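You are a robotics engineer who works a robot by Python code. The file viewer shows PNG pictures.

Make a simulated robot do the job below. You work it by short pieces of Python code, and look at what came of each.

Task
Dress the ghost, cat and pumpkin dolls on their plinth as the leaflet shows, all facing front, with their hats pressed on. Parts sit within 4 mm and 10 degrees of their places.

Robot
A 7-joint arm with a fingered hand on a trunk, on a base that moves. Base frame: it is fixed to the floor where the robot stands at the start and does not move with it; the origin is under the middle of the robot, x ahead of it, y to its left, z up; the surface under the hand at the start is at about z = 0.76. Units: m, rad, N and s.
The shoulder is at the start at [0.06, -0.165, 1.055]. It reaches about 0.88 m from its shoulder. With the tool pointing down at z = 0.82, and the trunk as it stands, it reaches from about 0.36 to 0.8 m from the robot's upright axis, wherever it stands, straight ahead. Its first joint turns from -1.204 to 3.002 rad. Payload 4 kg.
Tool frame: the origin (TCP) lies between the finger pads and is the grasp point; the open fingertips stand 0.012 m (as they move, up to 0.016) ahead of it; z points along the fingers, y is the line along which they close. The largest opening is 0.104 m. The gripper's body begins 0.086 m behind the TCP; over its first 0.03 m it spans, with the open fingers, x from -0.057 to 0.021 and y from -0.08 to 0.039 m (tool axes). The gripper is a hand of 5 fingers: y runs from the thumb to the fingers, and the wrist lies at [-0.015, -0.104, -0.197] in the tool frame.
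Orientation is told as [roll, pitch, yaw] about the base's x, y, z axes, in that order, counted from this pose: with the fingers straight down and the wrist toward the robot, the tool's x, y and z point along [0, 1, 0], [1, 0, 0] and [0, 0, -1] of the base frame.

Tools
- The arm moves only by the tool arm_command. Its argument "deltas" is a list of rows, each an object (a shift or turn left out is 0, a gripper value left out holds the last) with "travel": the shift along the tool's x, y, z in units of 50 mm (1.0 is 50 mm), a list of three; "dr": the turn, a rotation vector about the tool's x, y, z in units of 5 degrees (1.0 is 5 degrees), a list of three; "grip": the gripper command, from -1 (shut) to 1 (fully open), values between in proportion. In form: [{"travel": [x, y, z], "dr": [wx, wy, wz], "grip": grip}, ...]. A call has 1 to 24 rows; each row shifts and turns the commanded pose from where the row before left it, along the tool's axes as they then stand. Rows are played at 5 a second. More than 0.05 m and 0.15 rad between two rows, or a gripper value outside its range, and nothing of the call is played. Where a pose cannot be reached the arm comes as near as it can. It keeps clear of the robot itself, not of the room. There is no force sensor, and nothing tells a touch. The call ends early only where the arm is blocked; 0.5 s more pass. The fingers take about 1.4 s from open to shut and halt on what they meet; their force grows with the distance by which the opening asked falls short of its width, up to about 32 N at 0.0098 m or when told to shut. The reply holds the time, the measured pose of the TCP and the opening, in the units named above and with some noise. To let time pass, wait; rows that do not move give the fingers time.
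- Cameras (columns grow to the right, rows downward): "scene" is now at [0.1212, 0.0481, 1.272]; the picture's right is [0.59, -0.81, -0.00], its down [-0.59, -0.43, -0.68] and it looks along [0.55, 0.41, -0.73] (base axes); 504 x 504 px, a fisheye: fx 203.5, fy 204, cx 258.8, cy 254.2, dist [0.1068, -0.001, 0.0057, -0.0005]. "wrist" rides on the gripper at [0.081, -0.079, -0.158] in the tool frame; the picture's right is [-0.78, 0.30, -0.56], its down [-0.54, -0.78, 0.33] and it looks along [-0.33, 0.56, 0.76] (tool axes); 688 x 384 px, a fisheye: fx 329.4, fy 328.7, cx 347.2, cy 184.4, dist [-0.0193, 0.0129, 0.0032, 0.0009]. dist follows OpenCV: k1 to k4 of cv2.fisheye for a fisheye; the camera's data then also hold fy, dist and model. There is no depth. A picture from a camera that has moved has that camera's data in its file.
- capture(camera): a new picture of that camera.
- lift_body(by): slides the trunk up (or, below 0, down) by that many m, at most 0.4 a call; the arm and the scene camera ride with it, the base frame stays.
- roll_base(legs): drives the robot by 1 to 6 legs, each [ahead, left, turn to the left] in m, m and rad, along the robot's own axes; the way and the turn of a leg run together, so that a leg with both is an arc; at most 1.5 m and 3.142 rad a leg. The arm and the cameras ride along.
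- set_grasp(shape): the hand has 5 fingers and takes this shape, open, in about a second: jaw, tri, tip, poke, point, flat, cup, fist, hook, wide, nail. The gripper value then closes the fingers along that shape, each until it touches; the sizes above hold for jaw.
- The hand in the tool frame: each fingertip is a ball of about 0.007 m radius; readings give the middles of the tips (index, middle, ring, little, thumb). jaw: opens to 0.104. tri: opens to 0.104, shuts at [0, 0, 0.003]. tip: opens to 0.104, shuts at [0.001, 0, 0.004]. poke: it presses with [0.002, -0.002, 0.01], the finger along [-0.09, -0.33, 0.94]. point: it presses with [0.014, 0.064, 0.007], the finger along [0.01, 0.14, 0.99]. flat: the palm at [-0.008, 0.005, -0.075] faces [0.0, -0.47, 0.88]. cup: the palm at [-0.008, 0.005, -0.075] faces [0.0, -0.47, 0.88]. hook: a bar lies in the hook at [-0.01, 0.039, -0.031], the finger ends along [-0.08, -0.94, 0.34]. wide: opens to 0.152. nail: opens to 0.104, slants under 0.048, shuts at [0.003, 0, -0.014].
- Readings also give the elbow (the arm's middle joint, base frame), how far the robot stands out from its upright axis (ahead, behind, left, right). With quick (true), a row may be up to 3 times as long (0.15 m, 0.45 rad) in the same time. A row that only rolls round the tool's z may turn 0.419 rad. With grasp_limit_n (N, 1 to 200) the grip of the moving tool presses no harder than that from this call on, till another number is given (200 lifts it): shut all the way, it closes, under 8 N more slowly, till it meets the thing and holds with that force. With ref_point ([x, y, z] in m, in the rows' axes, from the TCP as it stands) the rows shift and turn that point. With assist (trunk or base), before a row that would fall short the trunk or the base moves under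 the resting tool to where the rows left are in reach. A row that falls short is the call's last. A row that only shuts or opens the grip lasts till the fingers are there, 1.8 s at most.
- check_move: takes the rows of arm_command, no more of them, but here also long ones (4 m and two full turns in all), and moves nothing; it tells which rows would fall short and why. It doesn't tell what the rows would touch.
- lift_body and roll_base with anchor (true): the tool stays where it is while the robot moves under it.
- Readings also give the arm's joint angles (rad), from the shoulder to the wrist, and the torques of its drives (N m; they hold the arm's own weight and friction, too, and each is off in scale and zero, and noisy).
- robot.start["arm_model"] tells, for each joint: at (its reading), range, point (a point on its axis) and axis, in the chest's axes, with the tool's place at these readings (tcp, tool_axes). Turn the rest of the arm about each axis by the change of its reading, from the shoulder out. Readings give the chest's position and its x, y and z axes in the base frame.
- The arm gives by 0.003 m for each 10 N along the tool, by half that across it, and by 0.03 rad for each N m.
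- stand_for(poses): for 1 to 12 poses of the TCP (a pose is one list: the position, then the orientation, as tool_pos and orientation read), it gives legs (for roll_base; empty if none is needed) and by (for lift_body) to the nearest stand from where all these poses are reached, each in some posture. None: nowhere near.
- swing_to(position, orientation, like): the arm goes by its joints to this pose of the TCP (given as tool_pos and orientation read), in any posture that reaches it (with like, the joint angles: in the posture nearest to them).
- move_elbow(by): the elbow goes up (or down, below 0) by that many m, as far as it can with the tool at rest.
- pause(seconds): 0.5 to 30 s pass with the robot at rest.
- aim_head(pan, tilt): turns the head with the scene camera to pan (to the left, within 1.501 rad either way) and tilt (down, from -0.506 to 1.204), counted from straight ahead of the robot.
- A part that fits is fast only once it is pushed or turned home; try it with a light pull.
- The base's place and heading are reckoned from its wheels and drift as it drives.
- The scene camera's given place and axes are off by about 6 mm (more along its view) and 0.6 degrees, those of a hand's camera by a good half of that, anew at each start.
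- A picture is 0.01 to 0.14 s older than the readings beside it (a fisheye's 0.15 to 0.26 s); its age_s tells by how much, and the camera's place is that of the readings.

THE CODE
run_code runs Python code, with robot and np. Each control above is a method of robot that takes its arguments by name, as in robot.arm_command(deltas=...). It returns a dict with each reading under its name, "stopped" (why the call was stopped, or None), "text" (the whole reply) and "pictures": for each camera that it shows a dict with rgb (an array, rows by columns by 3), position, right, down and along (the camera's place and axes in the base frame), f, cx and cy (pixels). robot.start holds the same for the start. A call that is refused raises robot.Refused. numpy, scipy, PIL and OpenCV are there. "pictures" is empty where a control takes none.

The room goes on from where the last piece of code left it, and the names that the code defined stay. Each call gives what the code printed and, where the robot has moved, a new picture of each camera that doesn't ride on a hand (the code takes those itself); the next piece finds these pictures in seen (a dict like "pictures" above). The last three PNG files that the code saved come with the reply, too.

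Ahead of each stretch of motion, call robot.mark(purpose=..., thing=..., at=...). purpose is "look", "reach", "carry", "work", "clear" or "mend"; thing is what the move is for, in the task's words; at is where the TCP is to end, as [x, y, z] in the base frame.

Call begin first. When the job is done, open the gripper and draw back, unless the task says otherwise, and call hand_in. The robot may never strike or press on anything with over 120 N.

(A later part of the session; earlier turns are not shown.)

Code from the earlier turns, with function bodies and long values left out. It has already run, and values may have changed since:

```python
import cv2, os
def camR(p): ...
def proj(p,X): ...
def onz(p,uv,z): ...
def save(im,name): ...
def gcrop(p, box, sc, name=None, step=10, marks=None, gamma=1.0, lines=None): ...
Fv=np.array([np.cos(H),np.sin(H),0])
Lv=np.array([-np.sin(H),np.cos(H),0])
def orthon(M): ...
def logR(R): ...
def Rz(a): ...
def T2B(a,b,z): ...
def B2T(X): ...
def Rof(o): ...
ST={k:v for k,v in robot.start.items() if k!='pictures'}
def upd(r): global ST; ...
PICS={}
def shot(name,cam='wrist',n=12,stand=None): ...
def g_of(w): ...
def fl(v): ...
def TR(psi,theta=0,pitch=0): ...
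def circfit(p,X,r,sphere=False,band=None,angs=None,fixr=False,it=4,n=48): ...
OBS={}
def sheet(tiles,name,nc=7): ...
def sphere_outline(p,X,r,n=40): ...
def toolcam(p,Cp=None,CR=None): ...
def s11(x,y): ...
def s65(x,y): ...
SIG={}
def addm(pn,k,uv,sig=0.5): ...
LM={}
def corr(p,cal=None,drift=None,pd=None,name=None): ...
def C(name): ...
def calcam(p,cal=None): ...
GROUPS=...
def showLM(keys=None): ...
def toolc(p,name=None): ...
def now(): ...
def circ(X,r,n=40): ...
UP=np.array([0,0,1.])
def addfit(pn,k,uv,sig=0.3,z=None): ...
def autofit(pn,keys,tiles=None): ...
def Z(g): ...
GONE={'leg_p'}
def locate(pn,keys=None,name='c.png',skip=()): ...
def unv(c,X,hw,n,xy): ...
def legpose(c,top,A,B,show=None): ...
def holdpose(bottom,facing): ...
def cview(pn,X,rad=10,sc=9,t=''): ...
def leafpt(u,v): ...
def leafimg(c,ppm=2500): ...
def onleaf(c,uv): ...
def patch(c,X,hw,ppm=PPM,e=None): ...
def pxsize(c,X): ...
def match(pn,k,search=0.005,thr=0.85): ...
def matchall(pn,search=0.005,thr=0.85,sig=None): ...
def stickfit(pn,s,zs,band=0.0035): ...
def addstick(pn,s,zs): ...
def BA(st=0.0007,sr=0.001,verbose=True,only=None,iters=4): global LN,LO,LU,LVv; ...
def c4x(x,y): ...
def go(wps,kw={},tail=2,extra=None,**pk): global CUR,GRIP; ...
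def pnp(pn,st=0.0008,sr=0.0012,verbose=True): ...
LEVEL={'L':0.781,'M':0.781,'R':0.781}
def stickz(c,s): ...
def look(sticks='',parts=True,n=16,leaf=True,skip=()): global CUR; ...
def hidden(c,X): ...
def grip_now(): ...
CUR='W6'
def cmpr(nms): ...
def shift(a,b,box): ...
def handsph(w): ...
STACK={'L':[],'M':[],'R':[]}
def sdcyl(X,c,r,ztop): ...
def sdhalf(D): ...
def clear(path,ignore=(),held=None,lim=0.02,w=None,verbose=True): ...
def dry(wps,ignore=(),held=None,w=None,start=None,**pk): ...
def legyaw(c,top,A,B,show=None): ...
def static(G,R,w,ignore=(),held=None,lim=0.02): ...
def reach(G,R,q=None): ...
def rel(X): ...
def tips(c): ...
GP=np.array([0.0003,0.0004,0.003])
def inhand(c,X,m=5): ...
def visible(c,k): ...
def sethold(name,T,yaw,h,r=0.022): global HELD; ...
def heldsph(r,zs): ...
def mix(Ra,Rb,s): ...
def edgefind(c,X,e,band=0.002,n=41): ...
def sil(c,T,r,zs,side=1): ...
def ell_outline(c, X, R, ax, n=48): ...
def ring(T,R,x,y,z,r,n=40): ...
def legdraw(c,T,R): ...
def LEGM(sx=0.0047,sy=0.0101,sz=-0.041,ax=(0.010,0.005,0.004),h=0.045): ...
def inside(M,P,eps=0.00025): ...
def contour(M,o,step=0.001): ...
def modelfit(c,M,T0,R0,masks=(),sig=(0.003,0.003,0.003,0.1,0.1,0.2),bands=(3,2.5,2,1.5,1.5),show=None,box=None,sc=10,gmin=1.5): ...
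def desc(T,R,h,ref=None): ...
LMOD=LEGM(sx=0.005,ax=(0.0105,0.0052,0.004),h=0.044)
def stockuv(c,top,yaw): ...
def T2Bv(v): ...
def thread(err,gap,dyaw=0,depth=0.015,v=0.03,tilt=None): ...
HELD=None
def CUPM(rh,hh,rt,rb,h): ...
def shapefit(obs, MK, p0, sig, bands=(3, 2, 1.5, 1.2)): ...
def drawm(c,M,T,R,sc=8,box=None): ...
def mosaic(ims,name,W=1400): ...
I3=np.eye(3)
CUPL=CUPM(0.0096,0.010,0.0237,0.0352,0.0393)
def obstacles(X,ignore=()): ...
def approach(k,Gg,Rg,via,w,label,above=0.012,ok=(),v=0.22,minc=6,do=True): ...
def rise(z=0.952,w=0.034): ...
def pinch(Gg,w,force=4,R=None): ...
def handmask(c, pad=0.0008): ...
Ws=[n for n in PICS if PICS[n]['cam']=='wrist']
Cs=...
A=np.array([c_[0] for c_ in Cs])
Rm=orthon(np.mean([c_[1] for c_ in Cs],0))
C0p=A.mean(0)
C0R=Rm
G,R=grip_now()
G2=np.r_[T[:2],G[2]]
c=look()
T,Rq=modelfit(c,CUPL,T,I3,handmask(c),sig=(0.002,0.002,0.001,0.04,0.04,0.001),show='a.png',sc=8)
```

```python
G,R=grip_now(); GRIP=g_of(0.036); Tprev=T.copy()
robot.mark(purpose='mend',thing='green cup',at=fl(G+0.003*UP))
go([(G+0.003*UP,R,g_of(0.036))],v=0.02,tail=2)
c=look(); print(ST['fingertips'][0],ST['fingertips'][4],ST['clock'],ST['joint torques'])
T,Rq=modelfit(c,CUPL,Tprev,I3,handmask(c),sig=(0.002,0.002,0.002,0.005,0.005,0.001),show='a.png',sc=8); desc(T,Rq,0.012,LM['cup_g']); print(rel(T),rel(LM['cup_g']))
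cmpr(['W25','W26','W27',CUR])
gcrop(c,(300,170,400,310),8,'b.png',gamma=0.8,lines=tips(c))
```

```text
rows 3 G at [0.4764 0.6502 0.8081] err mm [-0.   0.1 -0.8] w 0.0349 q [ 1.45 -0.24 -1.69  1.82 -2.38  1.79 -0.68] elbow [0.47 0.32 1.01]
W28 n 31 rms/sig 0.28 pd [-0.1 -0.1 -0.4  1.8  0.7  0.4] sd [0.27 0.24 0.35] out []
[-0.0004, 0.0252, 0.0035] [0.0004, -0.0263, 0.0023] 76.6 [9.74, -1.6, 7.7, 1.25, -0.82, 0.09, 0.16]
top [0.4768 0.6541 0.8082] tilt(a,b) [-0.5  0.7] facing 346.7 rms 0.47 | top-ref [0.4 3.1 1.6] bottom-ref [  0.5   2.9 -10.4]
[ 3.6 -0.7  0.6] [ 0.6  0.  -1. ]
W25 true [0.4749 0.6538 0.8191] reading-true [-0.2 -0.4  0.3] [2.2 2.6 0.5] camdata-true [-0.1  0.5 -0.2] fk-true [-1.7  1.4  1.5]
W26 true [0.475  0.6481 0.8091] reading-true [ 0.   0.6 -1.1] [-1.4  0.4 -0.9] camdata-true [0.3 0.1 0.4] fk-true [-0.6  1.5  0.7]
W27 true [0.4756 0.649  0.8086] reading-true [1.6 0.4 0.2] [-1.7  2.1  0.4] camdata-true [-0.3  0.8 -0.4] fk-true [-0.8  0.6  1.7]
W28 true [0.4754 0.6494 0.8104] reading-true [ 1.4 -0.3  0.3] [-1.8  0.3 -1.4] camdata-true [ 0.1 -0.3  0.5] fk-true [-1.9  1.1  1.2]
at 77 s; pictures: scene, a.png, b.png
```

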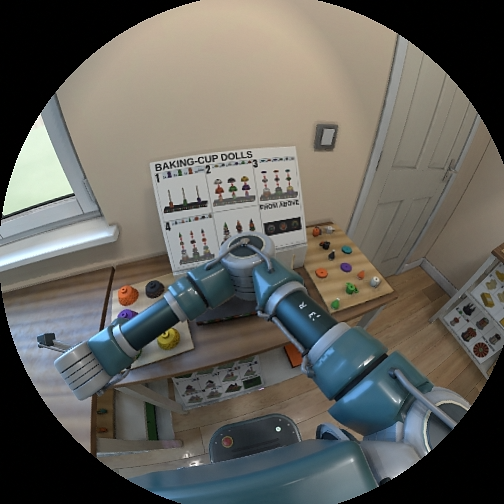

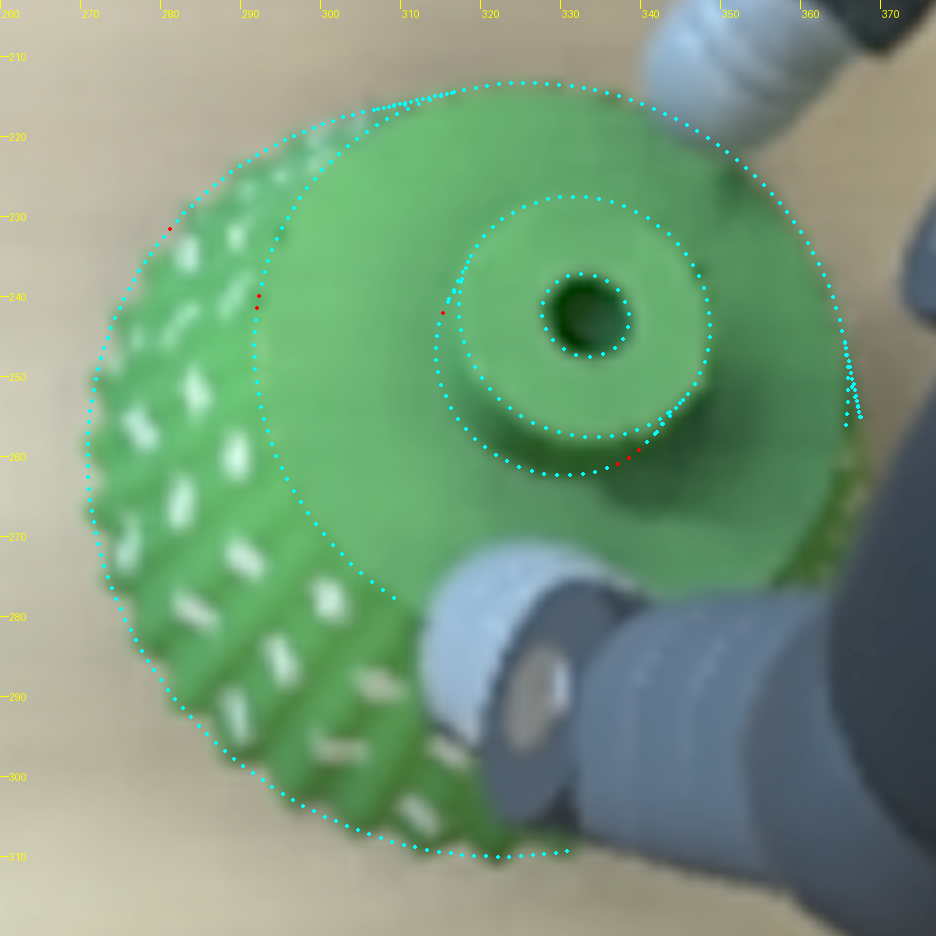

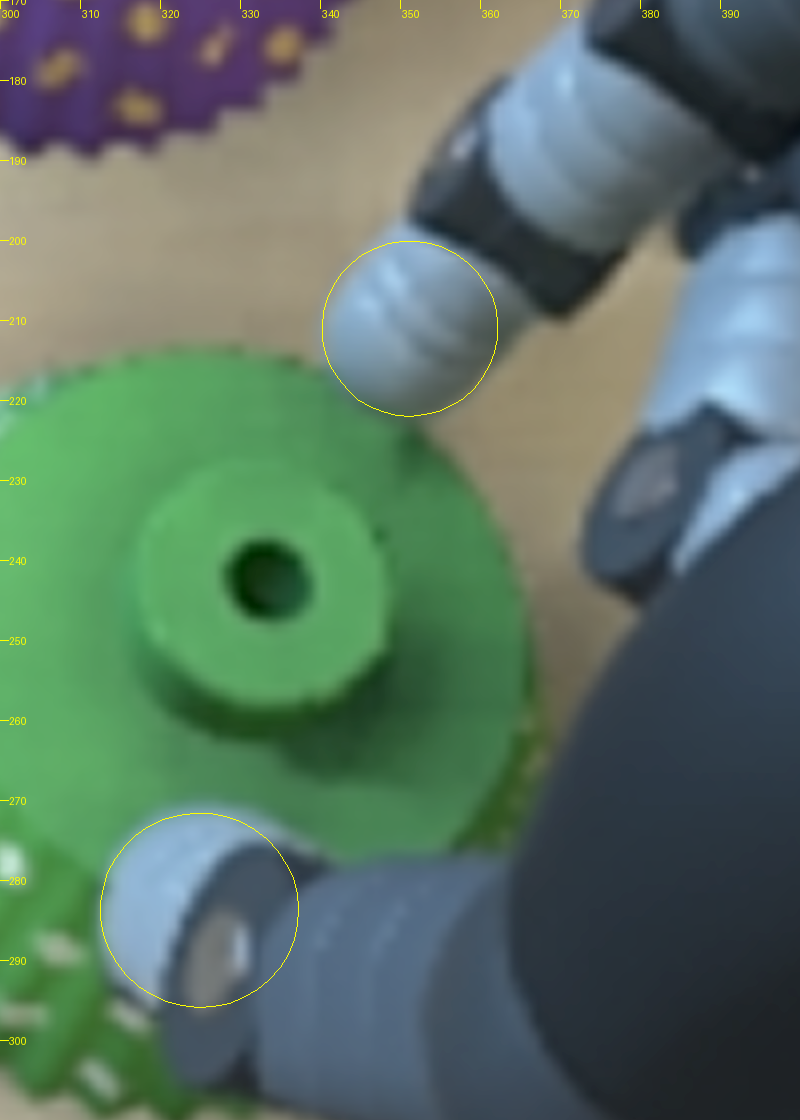

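```python
G,R=grip_now(); Tm=onz(c,proj(c,T),LM['cup_g'][2]+0.0005); G2=np.r_[Tm[:2],G[2]+0.0004]; Tprev=T.copy()
robot.mark(purpose='mend',thing='green cup',at=fl(G2))
go([(G2,R,g_of(0.036))],v=0.02,extra=[g_of(0.036),-1],tail=1,kw={'grasp_limit_n':4})
c=look(); print(ST['fingertips'][0],ST['fingertips'][4],ST['clock'],ST['joint torques'])
T,Rq=modelfit(c,CUPL,Tprev,I3,handmask(c),sig=(0.002,0.002,0.002,0.03,0.03,0.001)); desc(T,Rq,0.012,LM['cup_g']); print(rel(T),rel(LM['cup_g']))
cmpr([CUR])
gcrop(c,(270,170,400,320),7,'b.png',gamma=0.8,lines=tips(c))
```

```text
rows 4 G at [0.4776 0.6525 0.8076] err mm [ 0.3 -1.4 -0.4] w 0.0281 q [ 1.45 -0.24 -1.69  1.81 -2.38  1.78 -0.68] elbow [0.47 0.32 1.02]
W29 n 31 rms/sig 0.26 pd [-0.9  0.8  0.1  0.4 -0.   0.3] sd [0.28 0.24 0.35] out []
[0.0002, 0.0187, 0.0025] [0.0002, -0.0195, 0.0015] 78.4 [9.26, -0.54, 7.21, 0.59, -0.88, 0.11, 0.04]
top [0.4801 0.6543 0.8089] tilt(a,b) [-0.2  1.1] facing 346.7 rms 0.52 | top-ref [3.6 3.3 2.3] bottom-ref [ 3.7  3.1 -9.7]
[1.9 2.7 1.2] [-2.5  0.4 -1.1]
W29 true [0.4761 0.6524 0.8105] reading-true [0.7 0.6 0.2] [-2.5  0.6 -1.8] camdata-true [ 0.6 -1.1 -0.1] fk-true [-1.8  0.9  1. ]
at 78 s; pictures: scene, b.png
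```

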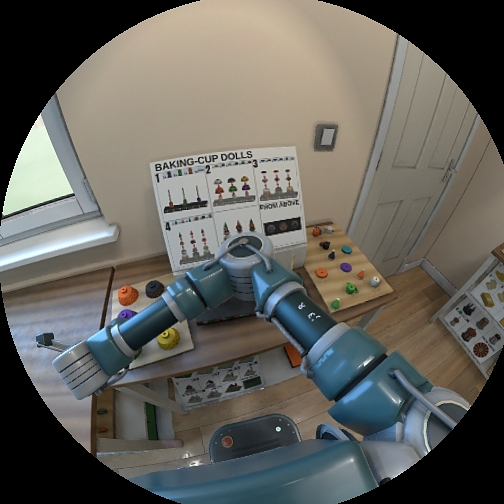

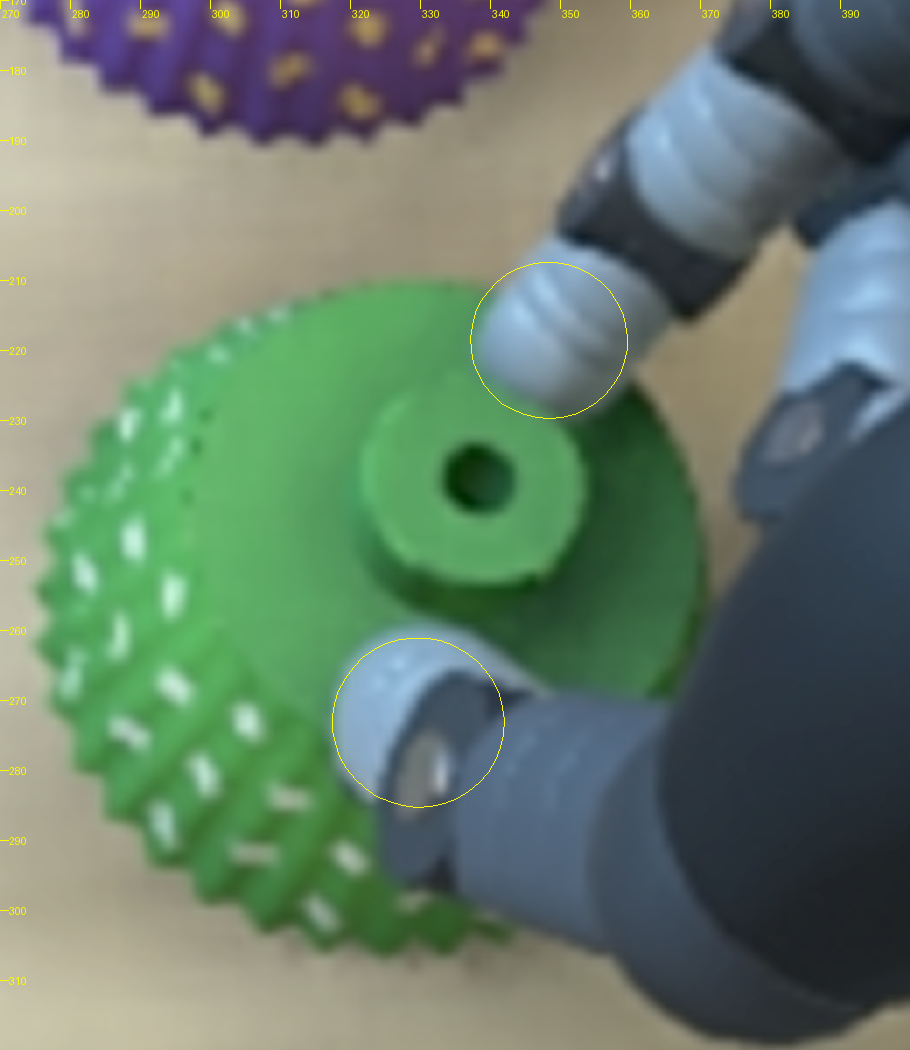

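```python
G,R=grip_now(); Tprev=T.copy(); G2=G+0.002*UP+0.001*R[:,0]*0
robot.mark(purpose='mend',thing='green cup',at=fl(G2))
go([(G2,R,-1)],v=0.02,tail=4)
c=look(); print(ST['fingertips'][0],ST['fingertips'][4],ST['clock'],ST['joint torques'])
T,Rq=modelfit(c,CUPL,Tprev,I3,handmask(c),sig=(0.002,0.002,0.002,0.03,0.03,0.001)); desc(T,Rq,0.012,LM['cup_g']); print(rel(T),rel(LM['cup_g']))
cmpr([CUR])
gcrop(c,(270,170,400,320),7,'b.png',gamma=0.8,lines=tips(c))
c25=C('W25'); T25,R25=modelfit(c25,CUPL,LM['cup_g'],I3,handmask(c25),sig=(0.002,0.002,0.002,0.03,0.03,0.001)); desc(T25,R25,0.012,LM['cup_g'])
T25,R25=modelfit(c25,CUPL,LM['cup_p'],I3,handmask(c25),sig=(0.002,0.002,0.002,0.03,0.03,0.001)); desc(T25,R25,0.012,LM['cup_p'])
```

```text
rows 5 G at [0.4763 0.6554 0.8105] err mm [-0.6  1.9  0.7] w 0.0231 q [ 1.46 -0.24 -1.69  1.81 -2.38  1.79 -0.68] elbow [0.48 0.32 1.01]
W30 n 32 rms/sig 0.29 pd [ 0.7 -1.4 -0.5  0.6  0.3 -0.1] sd [0.27 0.23 0.35] out []
[0.0009, 0.0161, 0.0035] [0.0, -0.016, 0.0023] 79.9 [10.06, -2.01, 7.97, 0.83, -0.91, 0.11, 0.13]
top [0.4781 0.6558 0.8085] tilt(a,b) [1.1 0.5] facing 346.7 rms 0.48 | top-ref [1.6 4.8 1.9] bottom-ref [  1.4   4.7 -10.1]
[ 2.2  0.8 -1.4] [-2.9  0.9 -3.3]
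W30 true [0.4758 0.6529 0.8126] reading-true [ 0.4 -0.4  0.9] [-2.3  0.7 -1.8] camdata-true [-0.3  1.4  0.6] fk-true [-1.2  0.3  0.8]
top [0.4759 0.6518 0.808 ] tilt(a,b) [-0.5  1.1] facing 346.7 rms 0.48 | top-ref [-0.5  0.8  1.4] bottom-ref [ -0.4   0.5 -10.6]
top [0.5699 0.667  0.8071] tilt(a,b) [-1.1  0.4] facing 346.7 rms 0.36 | top-ref [-0.5  0.2  0.6] bottom-ref [ -0.3   0.2 -11.4]
at 80 s; pictures: scene, b.png
```

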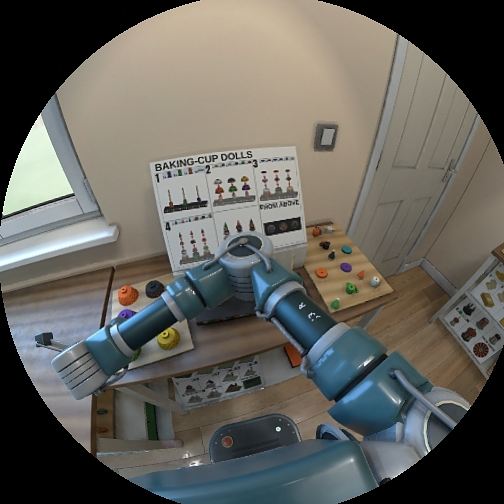

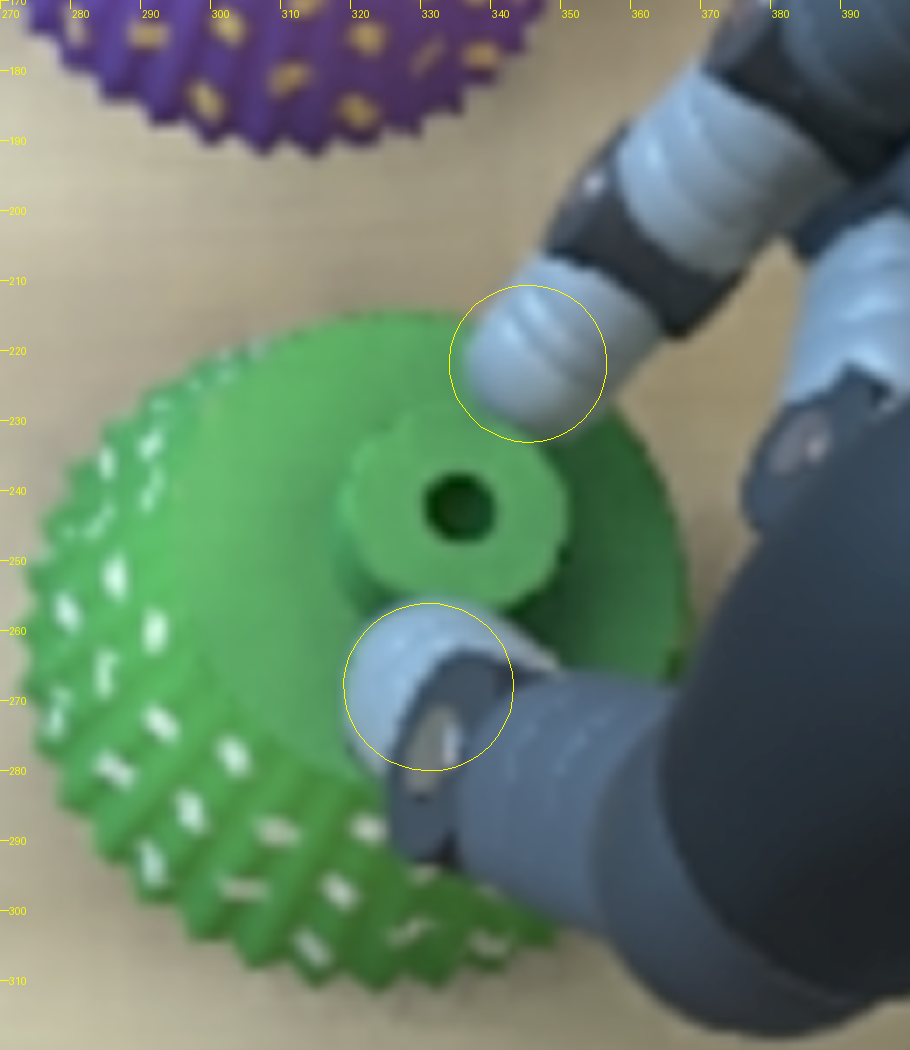

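```python
def topfit(c,k,uv=None,z=None):
    X=LM[k] if uv is None else onz(c,uv,LM[k][2] if z is None else z)
    return circfit(c,X,0.0033)[0]
LM['cup_g']=topfit(c,'cup_g',(335.7,242.5)); print(B2T(LM['cup_g']))
for k in list(OBS):
    if k[1]=='cup_g': OBS[(k[0],'old_cup_g')]=OBS.pop(k); SIG[(k[0],'old_cup_g')]=SIG.get(k,0.3)
GROUPS[5]=['cup_o','cup_p','old_cup_g']
def cupclear(T,w,R,dz,M=CUPL):
    S=handsph(w); X=S[:,:3]@R.T+(T-dz*UP-R@GP)-T; r=np.hypot(X[:,0],X[:,1]); z=X[:,2]
    prof=np.vstack([np.linspace(a,b,30) for a,b in [((0,0),(0.0096,0)),((0.0096,0),(0.0096,-0.01)),((0.0096,-0.01),(0.0237,-0.01)),((0.0237,-0.01),(M[2][5],M[2][3]))]])
    d=np.hypot(r[:,None]-prof[:,0],z[:,None]-prof[:,1]).min(1)-S[:,3]; return {int(j):round(d[j]*1e3,1) for j in np.argsort(d)[:8]}
G,R=grip_now(); print(cupclear(LM['cup_g'],0.052,R,0.015))
Gg=LM['cup_g']-0.015*UP; GRIP=g_of(0.03)
robot.mark(purpose='mend',thing='green cup',at=fl(Gg))
r=upd(robot.arm_command(deltas=[Z(g_of(0.068))])); GRIP=g_of(0.068)
go([(np.r_[Gg[:2],G[2]-0.005],R,g_of(0.068)),(Gg,R,None)],v=0.05,blend=0.003,tail=2)
c=look(); T=topfit(c,'cup_g'); print(rel(T),ST['fingertips'][0],ST['fingertips'][4])
gcrop(c,(250,150,420,340),6,'b.png',gamma=0.8,lines=tips(c)+[(proj(c,circ(T,0.0033)),(0,255,255))])
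```

```text
[0.4787 0.6551 0.8066]
{0: np.float64(-0.7), 10: np.float64(0.0), 11: np.float64(2.9), 1: np.float64(3.3), 12: np.float64(6.3), 27: np.float64(6.7), 3: np.float64(7.9), 2: np.float64(7.9)}
rows 5 G at [0.4789 0.6568 0.7923] err mm [0.3 1.6 0.7] w 0.0646 q [ 1.38 -0.24 -1.69  1.78 -2.46  1.8  -0.72] elbow [0.47 0.32 0.99]
W31 n 27 rms/sig 0.28 pd [ 0.1 -0.8 -0.3 -0.6  0.1  0.7] sd [0.27 0.22 0.35] out []
[-0.2 -0.7 14.6] [-0.0007, 0.0412, 0.0046] [-0.0002, -0.0417, 0.0016]
at 83 s; pictures: scene, b.png
```

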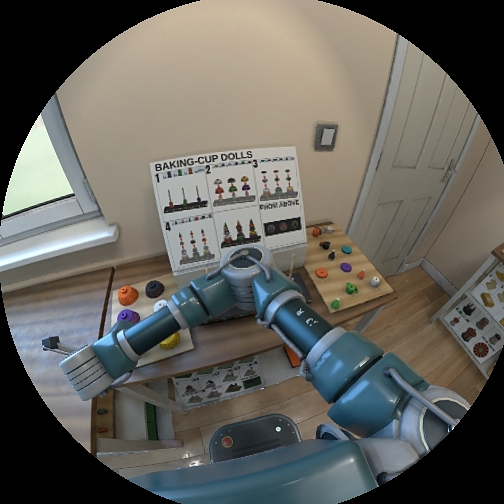

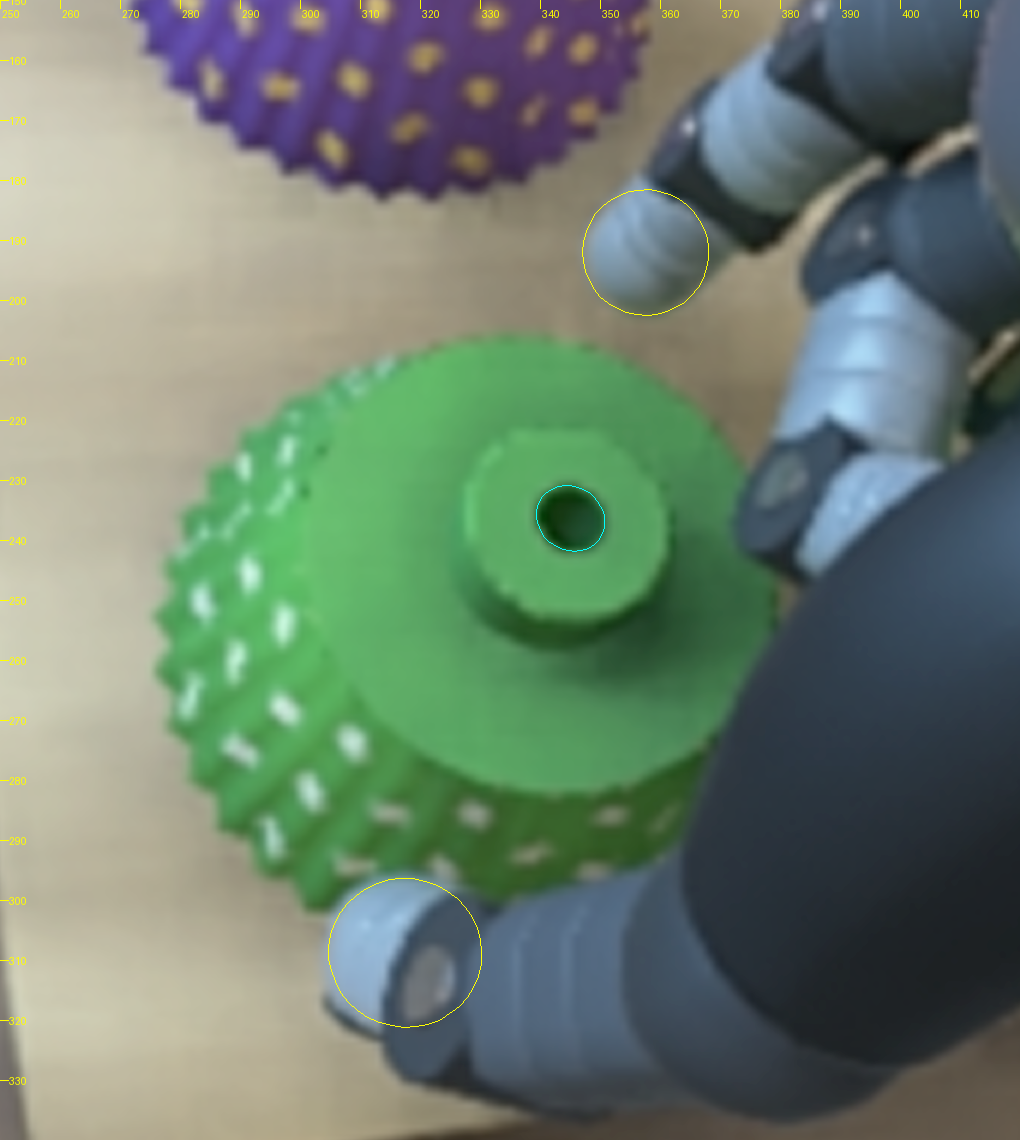

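```python
r=upd(robot.arm_command(deltas=[Z(-1),Z(-1)],grasp_limit_n=4)); GRIP=-1; CUR=None
c=look(); T=topfit(c,'cup_g'); print(rel(T),ST['width'],ST['fingertips'][0],ST['fingertips'][4],ST['clock'])
def cupfit(c,T0,R0,M=CUPL,show=None,sz=0.001): return modelfit(c,M,T0,R0,handmask(c,0.0012),sig=(0.002,0.002,sz,0.06,0.06,0.001),show=show,sc=6)
Tc,Rc=cupfit(c,T,I3); desc(Tc,Rc,0.012,T); TB,RB=Tc-T,Rc
sethold('cup_g',T,0,0.012,0.037); c0=c
G,R=grip_now(); robot.mark(purpose='carry',thing='green cup',at=fl(LM['baseM']+0.042*UP))
go([(G+0.03*UP,R,-1)],v=0.1)
c=look(); t,R=toolc(PICS[CUR],CUR); T=t+R@HELD['top']; Tc,Rc=cupfit(c,T,I3,sz=0.003); desc(Tc,Rc,0.012,T); print(ST['fingertips'][0],ST['fingertips'][4])
save(np.hstack([gcrop(x,(265,175,395,325),5.4,gamma=0.8) for x in (c0,c)]),'a.png')
```

```text
W32 n 28 rms/sig 0.30 pd [ 0.1 -0.7  0.1 -0.4 -0.3  0.4] sd [0.27 0.22 0.35] out []
[ 0.  -0.1 13.7] 0.0499 [0.0011, 0.0316, 0.0041] [-0.0002, -0.0337, 0.0039] 84.2
top [0.4782 0.6565 0.8076] tilt(a,b) [-0.9  0.8] facing 346.7 rms 0.48 | top-ref [-0.4  0.6  1. ] bottom-ref [ -0.2   0.4 -11. ]
held top in tool [ 0.005   0.0003 -0.0099]
rows 5 G at [0.4795 0.6559 0.8223] err mm [ 0.8  0.  -0.6] w 0.0498 q [ 1.42 -0.24 -1.63  1.8  -2.41  1.83 -0.74] elbow [0.47 0.32 1.01]
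W33 n 35 rms/sig 0.33 pd [-0.2 -0.6 -0.6  0.1  0.2 -0.1] sd [0.27 0.23 0.34] out []
top [0.4778 0.6566 0.8369] tilt(a,b) [-1.5  1.6] facing 346.7 rms 0.48 | top-ref [-1.3  1.2  1.5] bottom-ref [ -1.    0.8 -10.5]
[-0.0002, 0.0311, 0.0033] [-0.0002, -0.0337, 0.0039]
at 85 s; pictures: scene, a.png
```

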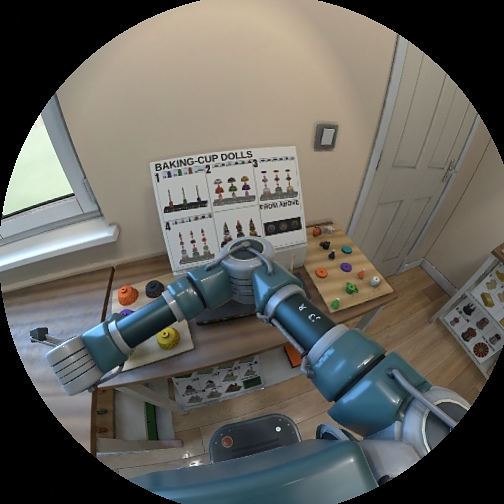

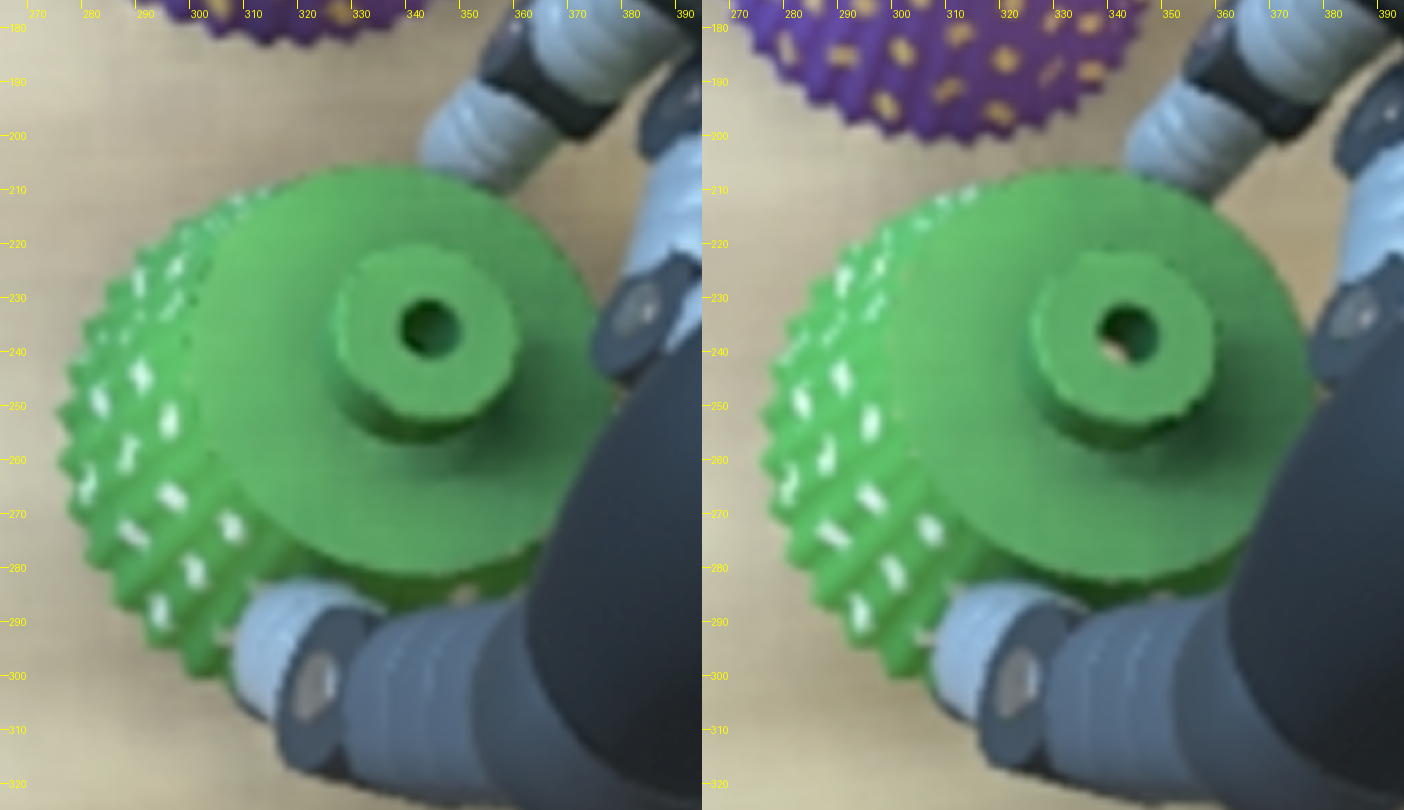

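```python
def cupsph(h=0.0393,rb=0.0352):
    ax=HELD['R']@UP; S=[list(HELD['top']-0.008*ax)+[0.01]]
    for a in np.linspace(0,2*np.pi,16,endpoint=False): S.append(list(HELD['top']-(h-0.003)*ax+HELD['R']@[(rb-0.003)*np.cos(a),(rb-0.003)*np.sin(a),0])+[0.004])
    return np.array(S)
def heading(R): y=B2T(R[:,1]); return np.degrees(np.arctan2(y[1],y[0]))
def sympose(bottom,psi):
    G,R=grip_now(); f=B2T((R@HELD['R'])[:,0]); return holdpose(bottom,np.degrees(np.arctan2(f[1],f[0]))+psi-heading(R))
def carrycup(s,psi,via,label,M=CUPL,gap=0.007,ok=(),do=True):
    G0,R=grip_now(); Gp,Rp=sympose(LM['tip'+s]+gap*UP,psi); hi=0.984-0.014-Gp[2]
    wp=[(v,mix(R,Rp,(i+0.5)/len(via)),-1) for i,v in enumerate(via)]+[(Gp+hi*UP+0.035*Lv,Rp,-1),(Gp+hi*UP,Rp,-1),(Gp,Rp,-1)]
    o=dry(wp,held=cupsph(-M[2][3],M[2][5]),w=0.052,vend=0.2,blend=0.022)
    assert all(x[0]>=6 for kk,x in o.items() if not any(kk.startswith(i) for i in list(ok)+['table'])), 'too close'
    robot.mark(purpose='carry',thing=label,at=fl(np.r_[Gp[:2],LEVEL[s]-0.003])); go(wp,vend=0.2,blend=0.022,tail=3)
def cupcheck(s,M=CUPL,show='a.png'):
    global c
    c=look('LMR'.replace(s,'')); t,R=toolc(PICS[CUR],CUR); T0=t+R@HELD['top']; T,rr,ss,E=circfit(c,T0,0.0033,band=0.0012)
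    Tc,Rc=cupfit(c,T+TB,I3,M,sz=0.002); desc(Tc,Rc,0.012,LM['tip'+s])
    print('hole-tip',np.round(B2T(T-LM['tip'+s])*1e3,1),'slip',np.round(B2T(T-T0)*1e3,1),'r',round(rr*1e3,2),round(ss*1e3,2))
    if show: save(np.hstack([gcrop(c,(265,175,395,325),5.4,gamma=0.8),gcrop(c,(325,217,362,254.5),21.6,gamma=0.7,lines=[(E,(0,255,255))],marks=[proj(c,LM['tip'+s])])[:810]]),show)
    return T,Tc,Rc
carrycup('M',-25,[T2B(0.49,0.63,0.90),T2B(0.52,0.52,0.975)],'green cup',ok=['stickM'])
T,Tc,Rc=cupcheck('M')
```

```text
clearance mm,row,sphere: {'stickM': (-2, 16.0, 67), 'stickL': (17, 10.7, 71)}
16 rows; every row is in reach
rows 19 G at [0.5702 0.2892 0.9307] err mm [-0.5 -1.3  1.5] w 0.0496 q [ 1.81  0.96 -1.6   2.34 -2.07  1.46 -1.2 ] elbow [ 0.36 -0.05  1.1 ]
W34 n 40 rms/sig 0.29 pd [ 0.4 -0.2 -1.   0.9 -1.  -1.4] sd [0.18 0.21 0.17] out []
top [0.5694 0.2905 0.9457] tilt(a,b) [-0.7  1.3] facing 346.7 rms 0.49 | top-ref [-1.2 -0.  21.7] bottom-ref [-1.  -0.3  9.8]
hole-tip [-0.2 -1.  19.5] slip [-0.3  0.5  0. ] r 3.31 0.14
Traceback (most recent call last):
  File "code70", line 23, in <module>
    T,Tc,Rc=cupcheck('M')
            ~~~~~~~~^^^^^
  File "code70", line 20, in cupcheck
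    if show: save(np.hstack([gcrop(c,(265,175,395,325),5.4,gamma=0.8),gcrop(c,(325,217,362,254.5),21.6,gamma=0.7,lines=[(E,(0,255,255))],marks=[proj(c,LM['tip'+s])])[:810]]),show)
                  ~~~~~~~~~^^^^^^^^^^^^^^^^^^^^^^^^^^^^^^^^^^^^^^^^^^^^^^^^^^^^^^^^^^^^^^^^^^^^^^^^^^^^^^^^^^^^^^^^^^^^^^^^^^^^^^^^^^^^^^^^^^^^^^^^^^^^^^^^^^^^^^^^^^^^^^^^^^
ValueError: all the input array dimensions except for the concatenation axis must match exactly, but along dimension 0, the array at index 0 has size 810 and the array at index 1 has size 799
at 90 s; pictures: scene
```

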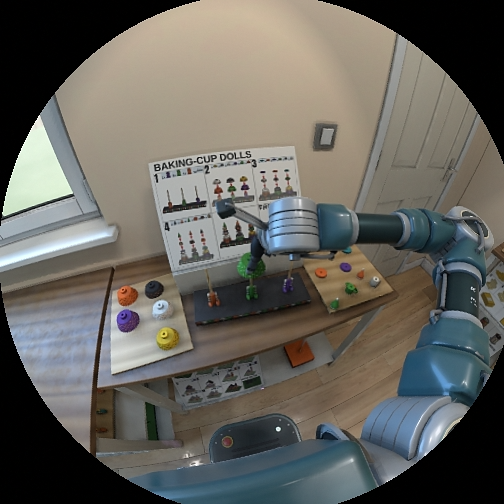

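```python
def cupcheck(s,M=CUPL,show='a.png'):
    global c
    c=look('LMR'.replace(s,'')); t,R=toolc(PICS[CUR],CUR); T0=t+R@HELD['top']; T,rr,ss,E=circfit(c,T0,0.0033,band=0.0012)
    Tc,Rc=cupfit(c,T+TB,I3,M,sz=0.002); desc(Tc,Rc,0.012,LM['tip'+s])
    print('hole-tip',np.round(B2T(T-LM['tip'+s])*1e3,1),'slip',np.round(B2T(T-T0)*1e3,1),'r',round(rr*1e3,2),round(ss*1e3,2))
    if show: mosaic([gcrop(c,(265,175,395,325),5,gamma=0.8),gcrop(c,(325,217,362,254),19,gamma=0.7,lines=[(E,(0,255,255))],marks=[proj(c,LM['tip'+s])])],show)
    return B2T(T-LM['tip'+s]),Tc,Rc
def held_now():
    t,R=toolc(PICS[CUR],CUR); return t+R@HELD['top']
thread((-0.0002,-0.0010),0.0075,depth=0.018)
prev=c; c=look('LR'); print(B2T(held_now()-LM['tipM'])*1e3)
mosaic([gcrop(x,(265,175,395,325),5.3,gamma=0.8) for x in (prev,c)],'a.png')
```

```text
rows 8 G at [0.5719 0.2929 0.9051] err mm [1.  3.  0.8] w 0.0475 q [ 1.75  0.95 -1.64  2.35 -2.16  1.44 -1.16] elbow [ 0.36 -0.04  1.09]
W35 n 39 rms/sig 0.26 pd [-0.4 -1.6 -0.8  1.   0.3 -0.3] sd [0.17 0.18 0.16] out []
[ 0.4575  1.1638 -6.0375]
at 92 s; pictures: scene, a.png
```

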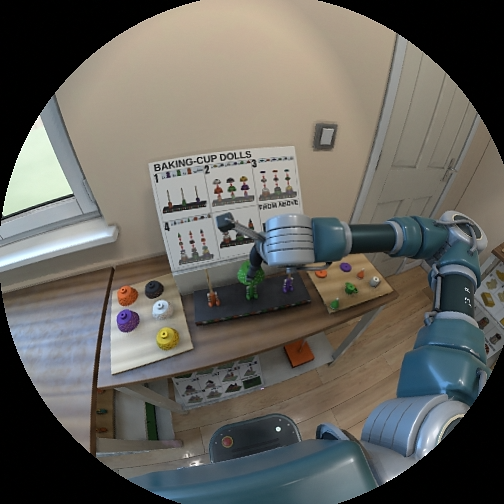

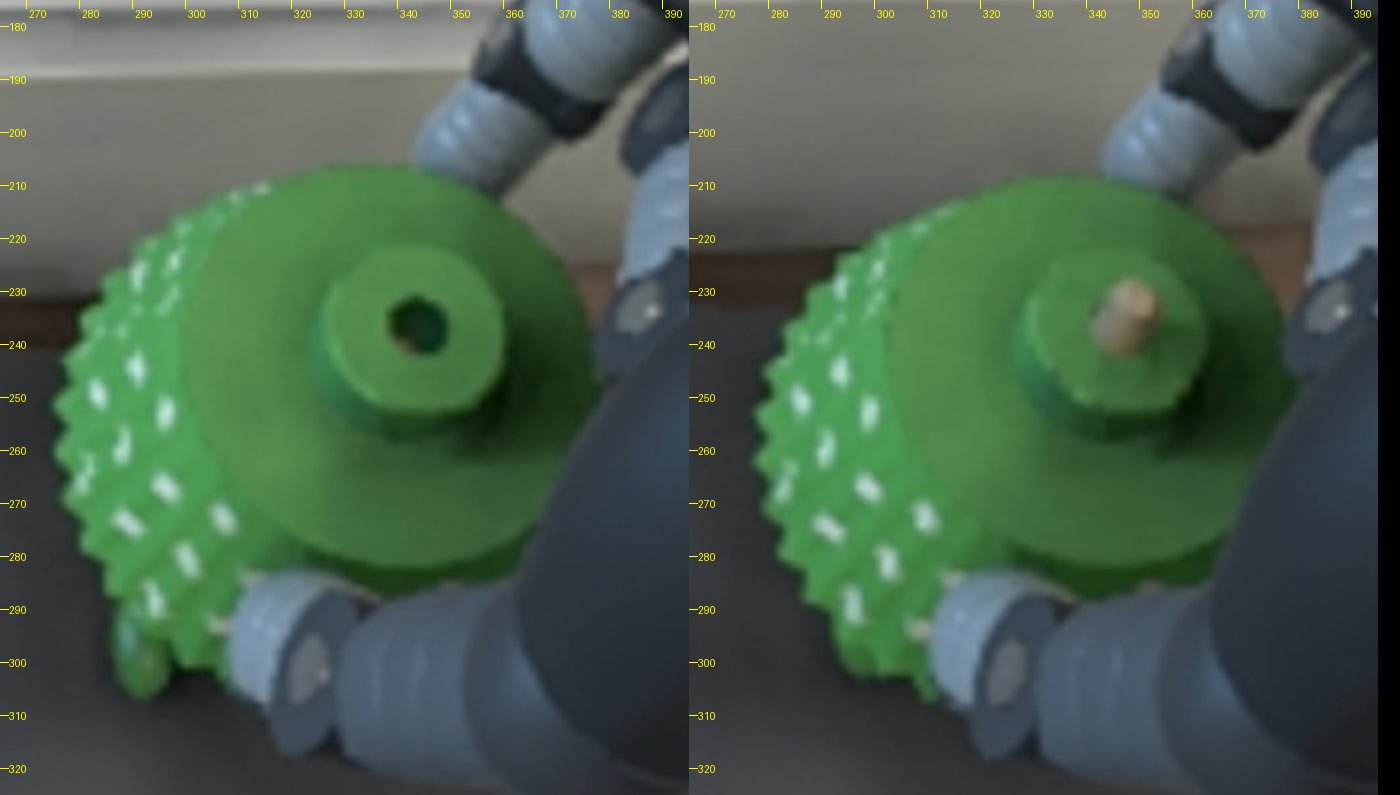

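```python
def stickmask(c,s,z0):
    X=LM['tip'+s]; P=np.vstack([proj(c,circ(np.r_[X[:2],z],0.0042,16)) for z in (z0,0.927)]).astype(np.float32); return cv2.convexHull(P)[:,0]
for pn in ['W32','W33','W34','W35']:
    cc=C(pn); t,R=toolc(PICS[pn],pn); T0=t+R@HELD['top']; ms=handmask(cc,0.0012)+([stickmask(cc,'M',T0[2])] if pn=='W35' else [])
    Tc,Rc=modelfit(cc,CUPL,T0+TB,I3,ms,sig=(0.003,0.003,0.005,0.08,0.08,0.001),show='a.png',sc=6); desc(Tc,Rc,0.012,T0); print(PICS[pn]['st']['width'],PICS[pn]['st']['fingertips'][0],PICS[pn]['st']['fingertips'][4],PICS[pn]['st']['clock'])
```

```text
top [0.4781 0.6565 0.8079] tilt(a,b) [-0.8  0.9] facing 346.7 rms 0.50 | top-ref [-0.5  0.6  1.2] bottom-ref [ -0.3   0.5 -10.8]
0.0499 [0.0011, 0.0316, 0.0041] [-0.0002, -0.0337, 0.0039] 84.2
top [0.4778 0.6566 0.8369] tilt(a,b) [-1.5  1.6] facing 346.7 rms 0.48 | top-ref [-1.3  1.2  1.6] bottom-ref [ -1.    0.9 -10.4]
0.0498 [-0.0002, 0.0311, 0.0033] [-0.0002, -0.0337, 0.0039] 85.3
top [0.5694 0.2905 0.9457] tilt(a,b) [-0.7  1.3] facing 346.7 rms 0.49 | top-ref [-1.2  1.5  2.3] bottom-ref [-1.1  1.2 -9.7]
0.0496 [-0.0002, 0.0311, 0.0033] [-0.0002, -0.0337, 0.0039] 89.8
top [0.5706 0.2911 0.9181] tilt(a,b) [2.  1.1] facing 346.7 rms 0.50 | top-ref [-0.4 -0.6  0.2] bottom-ref [ -0.8  -0.8 -11.8]
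0.0475 [-0.0002, 0.0311, 0.0033] [-0.0009, -0.0332, 0.0019] 91.5
at 92 s; pictures: a.png
```

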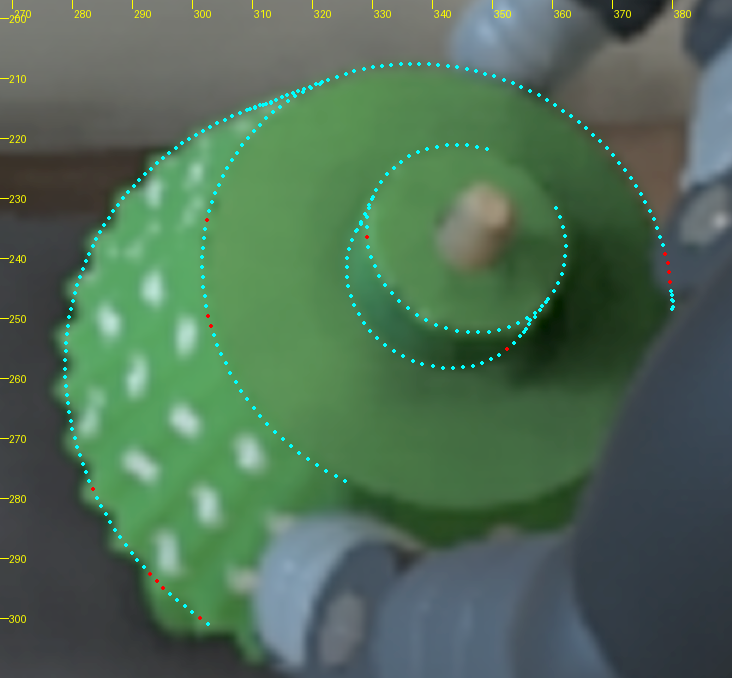

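```python
def lower(ztop,cur,dx=(0,0),w=0.066,release=True,v=0.09):
    G,R=grip_now(); G2=G+(ztop-cur)*UP+dx[0]*Fv+dx[1]*Lv; wp=[(G2+(0.8*(cur-ztop))*UP,R,-1),(G2,R,-1)]
    dry(wp,ignore=['doll'],w=w-0.014,v=v,acc=0.25,vend=0.08,blend=0.005)
    go(wp,v=v,acc=0.25,vend=0.08,blend=0.005,tail=1 if release else 2,extra=[-1,g_of(w)] if release else None)
lower(0.8405,0.9169,(-0.0004,-0.001))
HELDo=HELD; HELD=None; c=look('LR')
def seated(c,s,z,M=CUPL,show='a.png',sc=6):
    T0=np.r_[LM['tip'+s][:2],z]; Tc,Rc=modelfit(c,M,T0,I3,handmask(c,0.0012)+[stickmask(c,s,z)],sig=(0.001,0.001,0.004,0.05,0.05,0.001),show=show,sc=sc); desc(Tc,Rc,0.012,T0); return Tc
seated(c,'M',0.8400)
S=shot('S9','scene'); gcrop(S,(190,240,320,330),9,'b.png',gamma=0.8)
```

```text
clearance mm,row,sphere: {'stickM': (8, 0.3, 27)}
8 rows; every row is in reach
rows 11 G at [0.5709 0.29   0.8288] err mm [ 0.2 -0.6  1. ] w 0.0673 q [ 1.61  0.95 -1.76  2.35 -2.4   1.36 -1.08] elbow [ 0.36 -0.04  1.06]
W36 n 19 rms/sig 0.28 pd [ 0.6 -0.6 -0.8  0.6 -0.3  0.3] sd [0.13 0.19 0.18] out []
top [0.5704 0.2909 0.8408] tilt(a,b) [-1.   1.2] facing 346.7 rms 0.56 | top-ref [-0.2  0.4  0.8] bottom-ref [  0.    0.1 -11.2]
at 95 s; pictures: scene, a.png, b.png
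```

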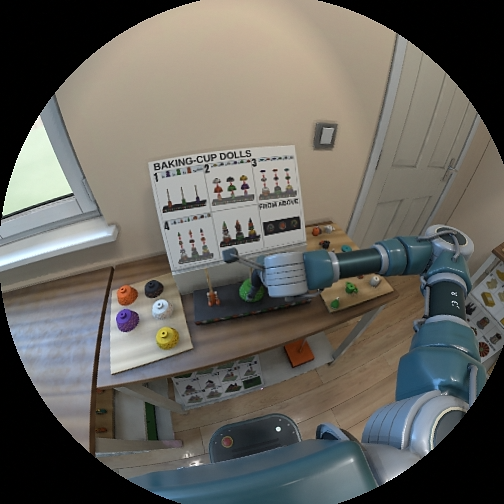

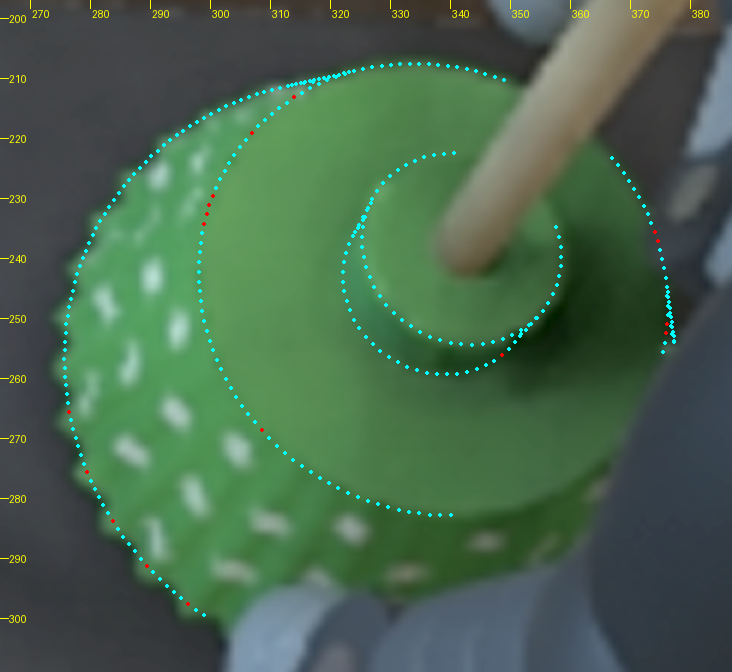

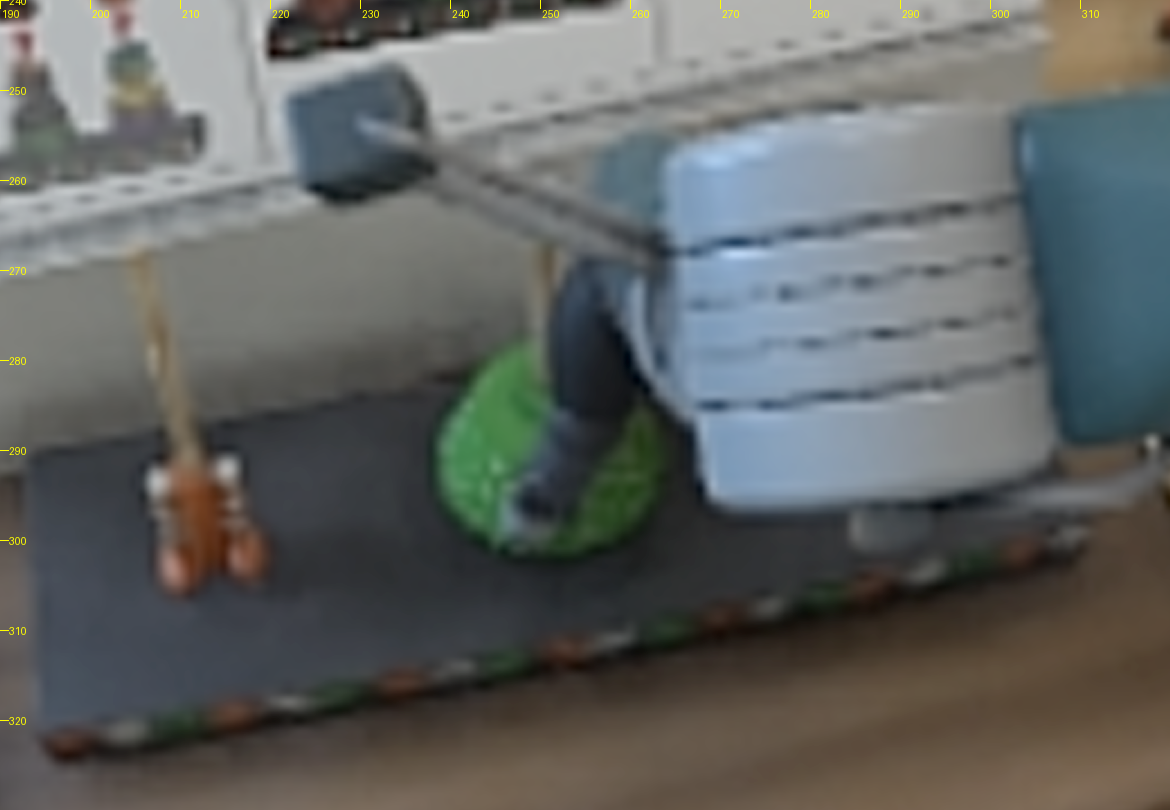

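```python
LEVEL['M']=0.8395; STACK['M']=[(0.036,0.812),(0.028,0.8295),(0.01,0.8395)]
c21=C('W21'); T,Rq=modelfit(c21,LMOD,LM['baseR']+0.045*UP,Rz(np.radians(183+13.3)),[stickmask(c21,'R',0.827)],sig=(0.0005,0.0005,0.001,0.005,0.005,0.3),show='b.png',sc=14,bands=(2,2,1.5,1.5)); desc(T,Rq,0.045,LM['baseR'])
Rg=TR(-20,20); Gg=LM['cup_p']-0.0165*UP
via=[rise(0.965,0.068),(T2B(0.545,0.40,0.97),Rg,None),(T2B(0.555,0.58,0.94),Rg,None)]
approach('cup_p',Gg,Rg,via,0.068,'purple cup',ok=['dollM'],above=0.010)
c=look(); T=topfit(c,'cup_p'); print(rel(T),B2T(T-LM['cup_p'])*1e3)
gcrop(c,(230,100,450,345),4,'a.png',gamma=0.8,step=20,lines=tips(c)+[(proj(c,circ(T,0.0033)),(0,255,255))])
```

```text
top [0.5679 0.1809 0.8269] tilt(a,b) [-0.1  0.1] facing 185.6 rms 0.45 | top-ref [ 0.5  0.4 45. ] bottom-ref [0.6 0.3 0. ]
clearance mm,row,sphere: {'dollM1': (4, 0.0, 10), 'cup_p': (5, 18.0, 0), 'dollM0': (8, 0.0, 10), 'dollM2': (10, 0.0, 27), 'stickM': (10, 2.0, 27), 'stickR': (19, 1.0, 37)}
18 rows; every row is in reach
rows 21 G at [0.5703 0.6691 0.7989] err mm [-0.1  2.3 -1.2] w 0.0687 q [ 1.43 -0.21 -1.66  1.54 -2.42  1.6  -0.91] elbow [0.48 0.31 1.  ]
W37 n 22 rms/sig 0.29 pd [-0.4 -0.3  0.5  0.6 -0.6 -0.6] sd [0.21 0.19 0.32] out []
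[-1.9  1.2  7.2] [-0.0322 -0.0697  0.    ]
at 100 s; pictures: scene, b.png, a.png
```

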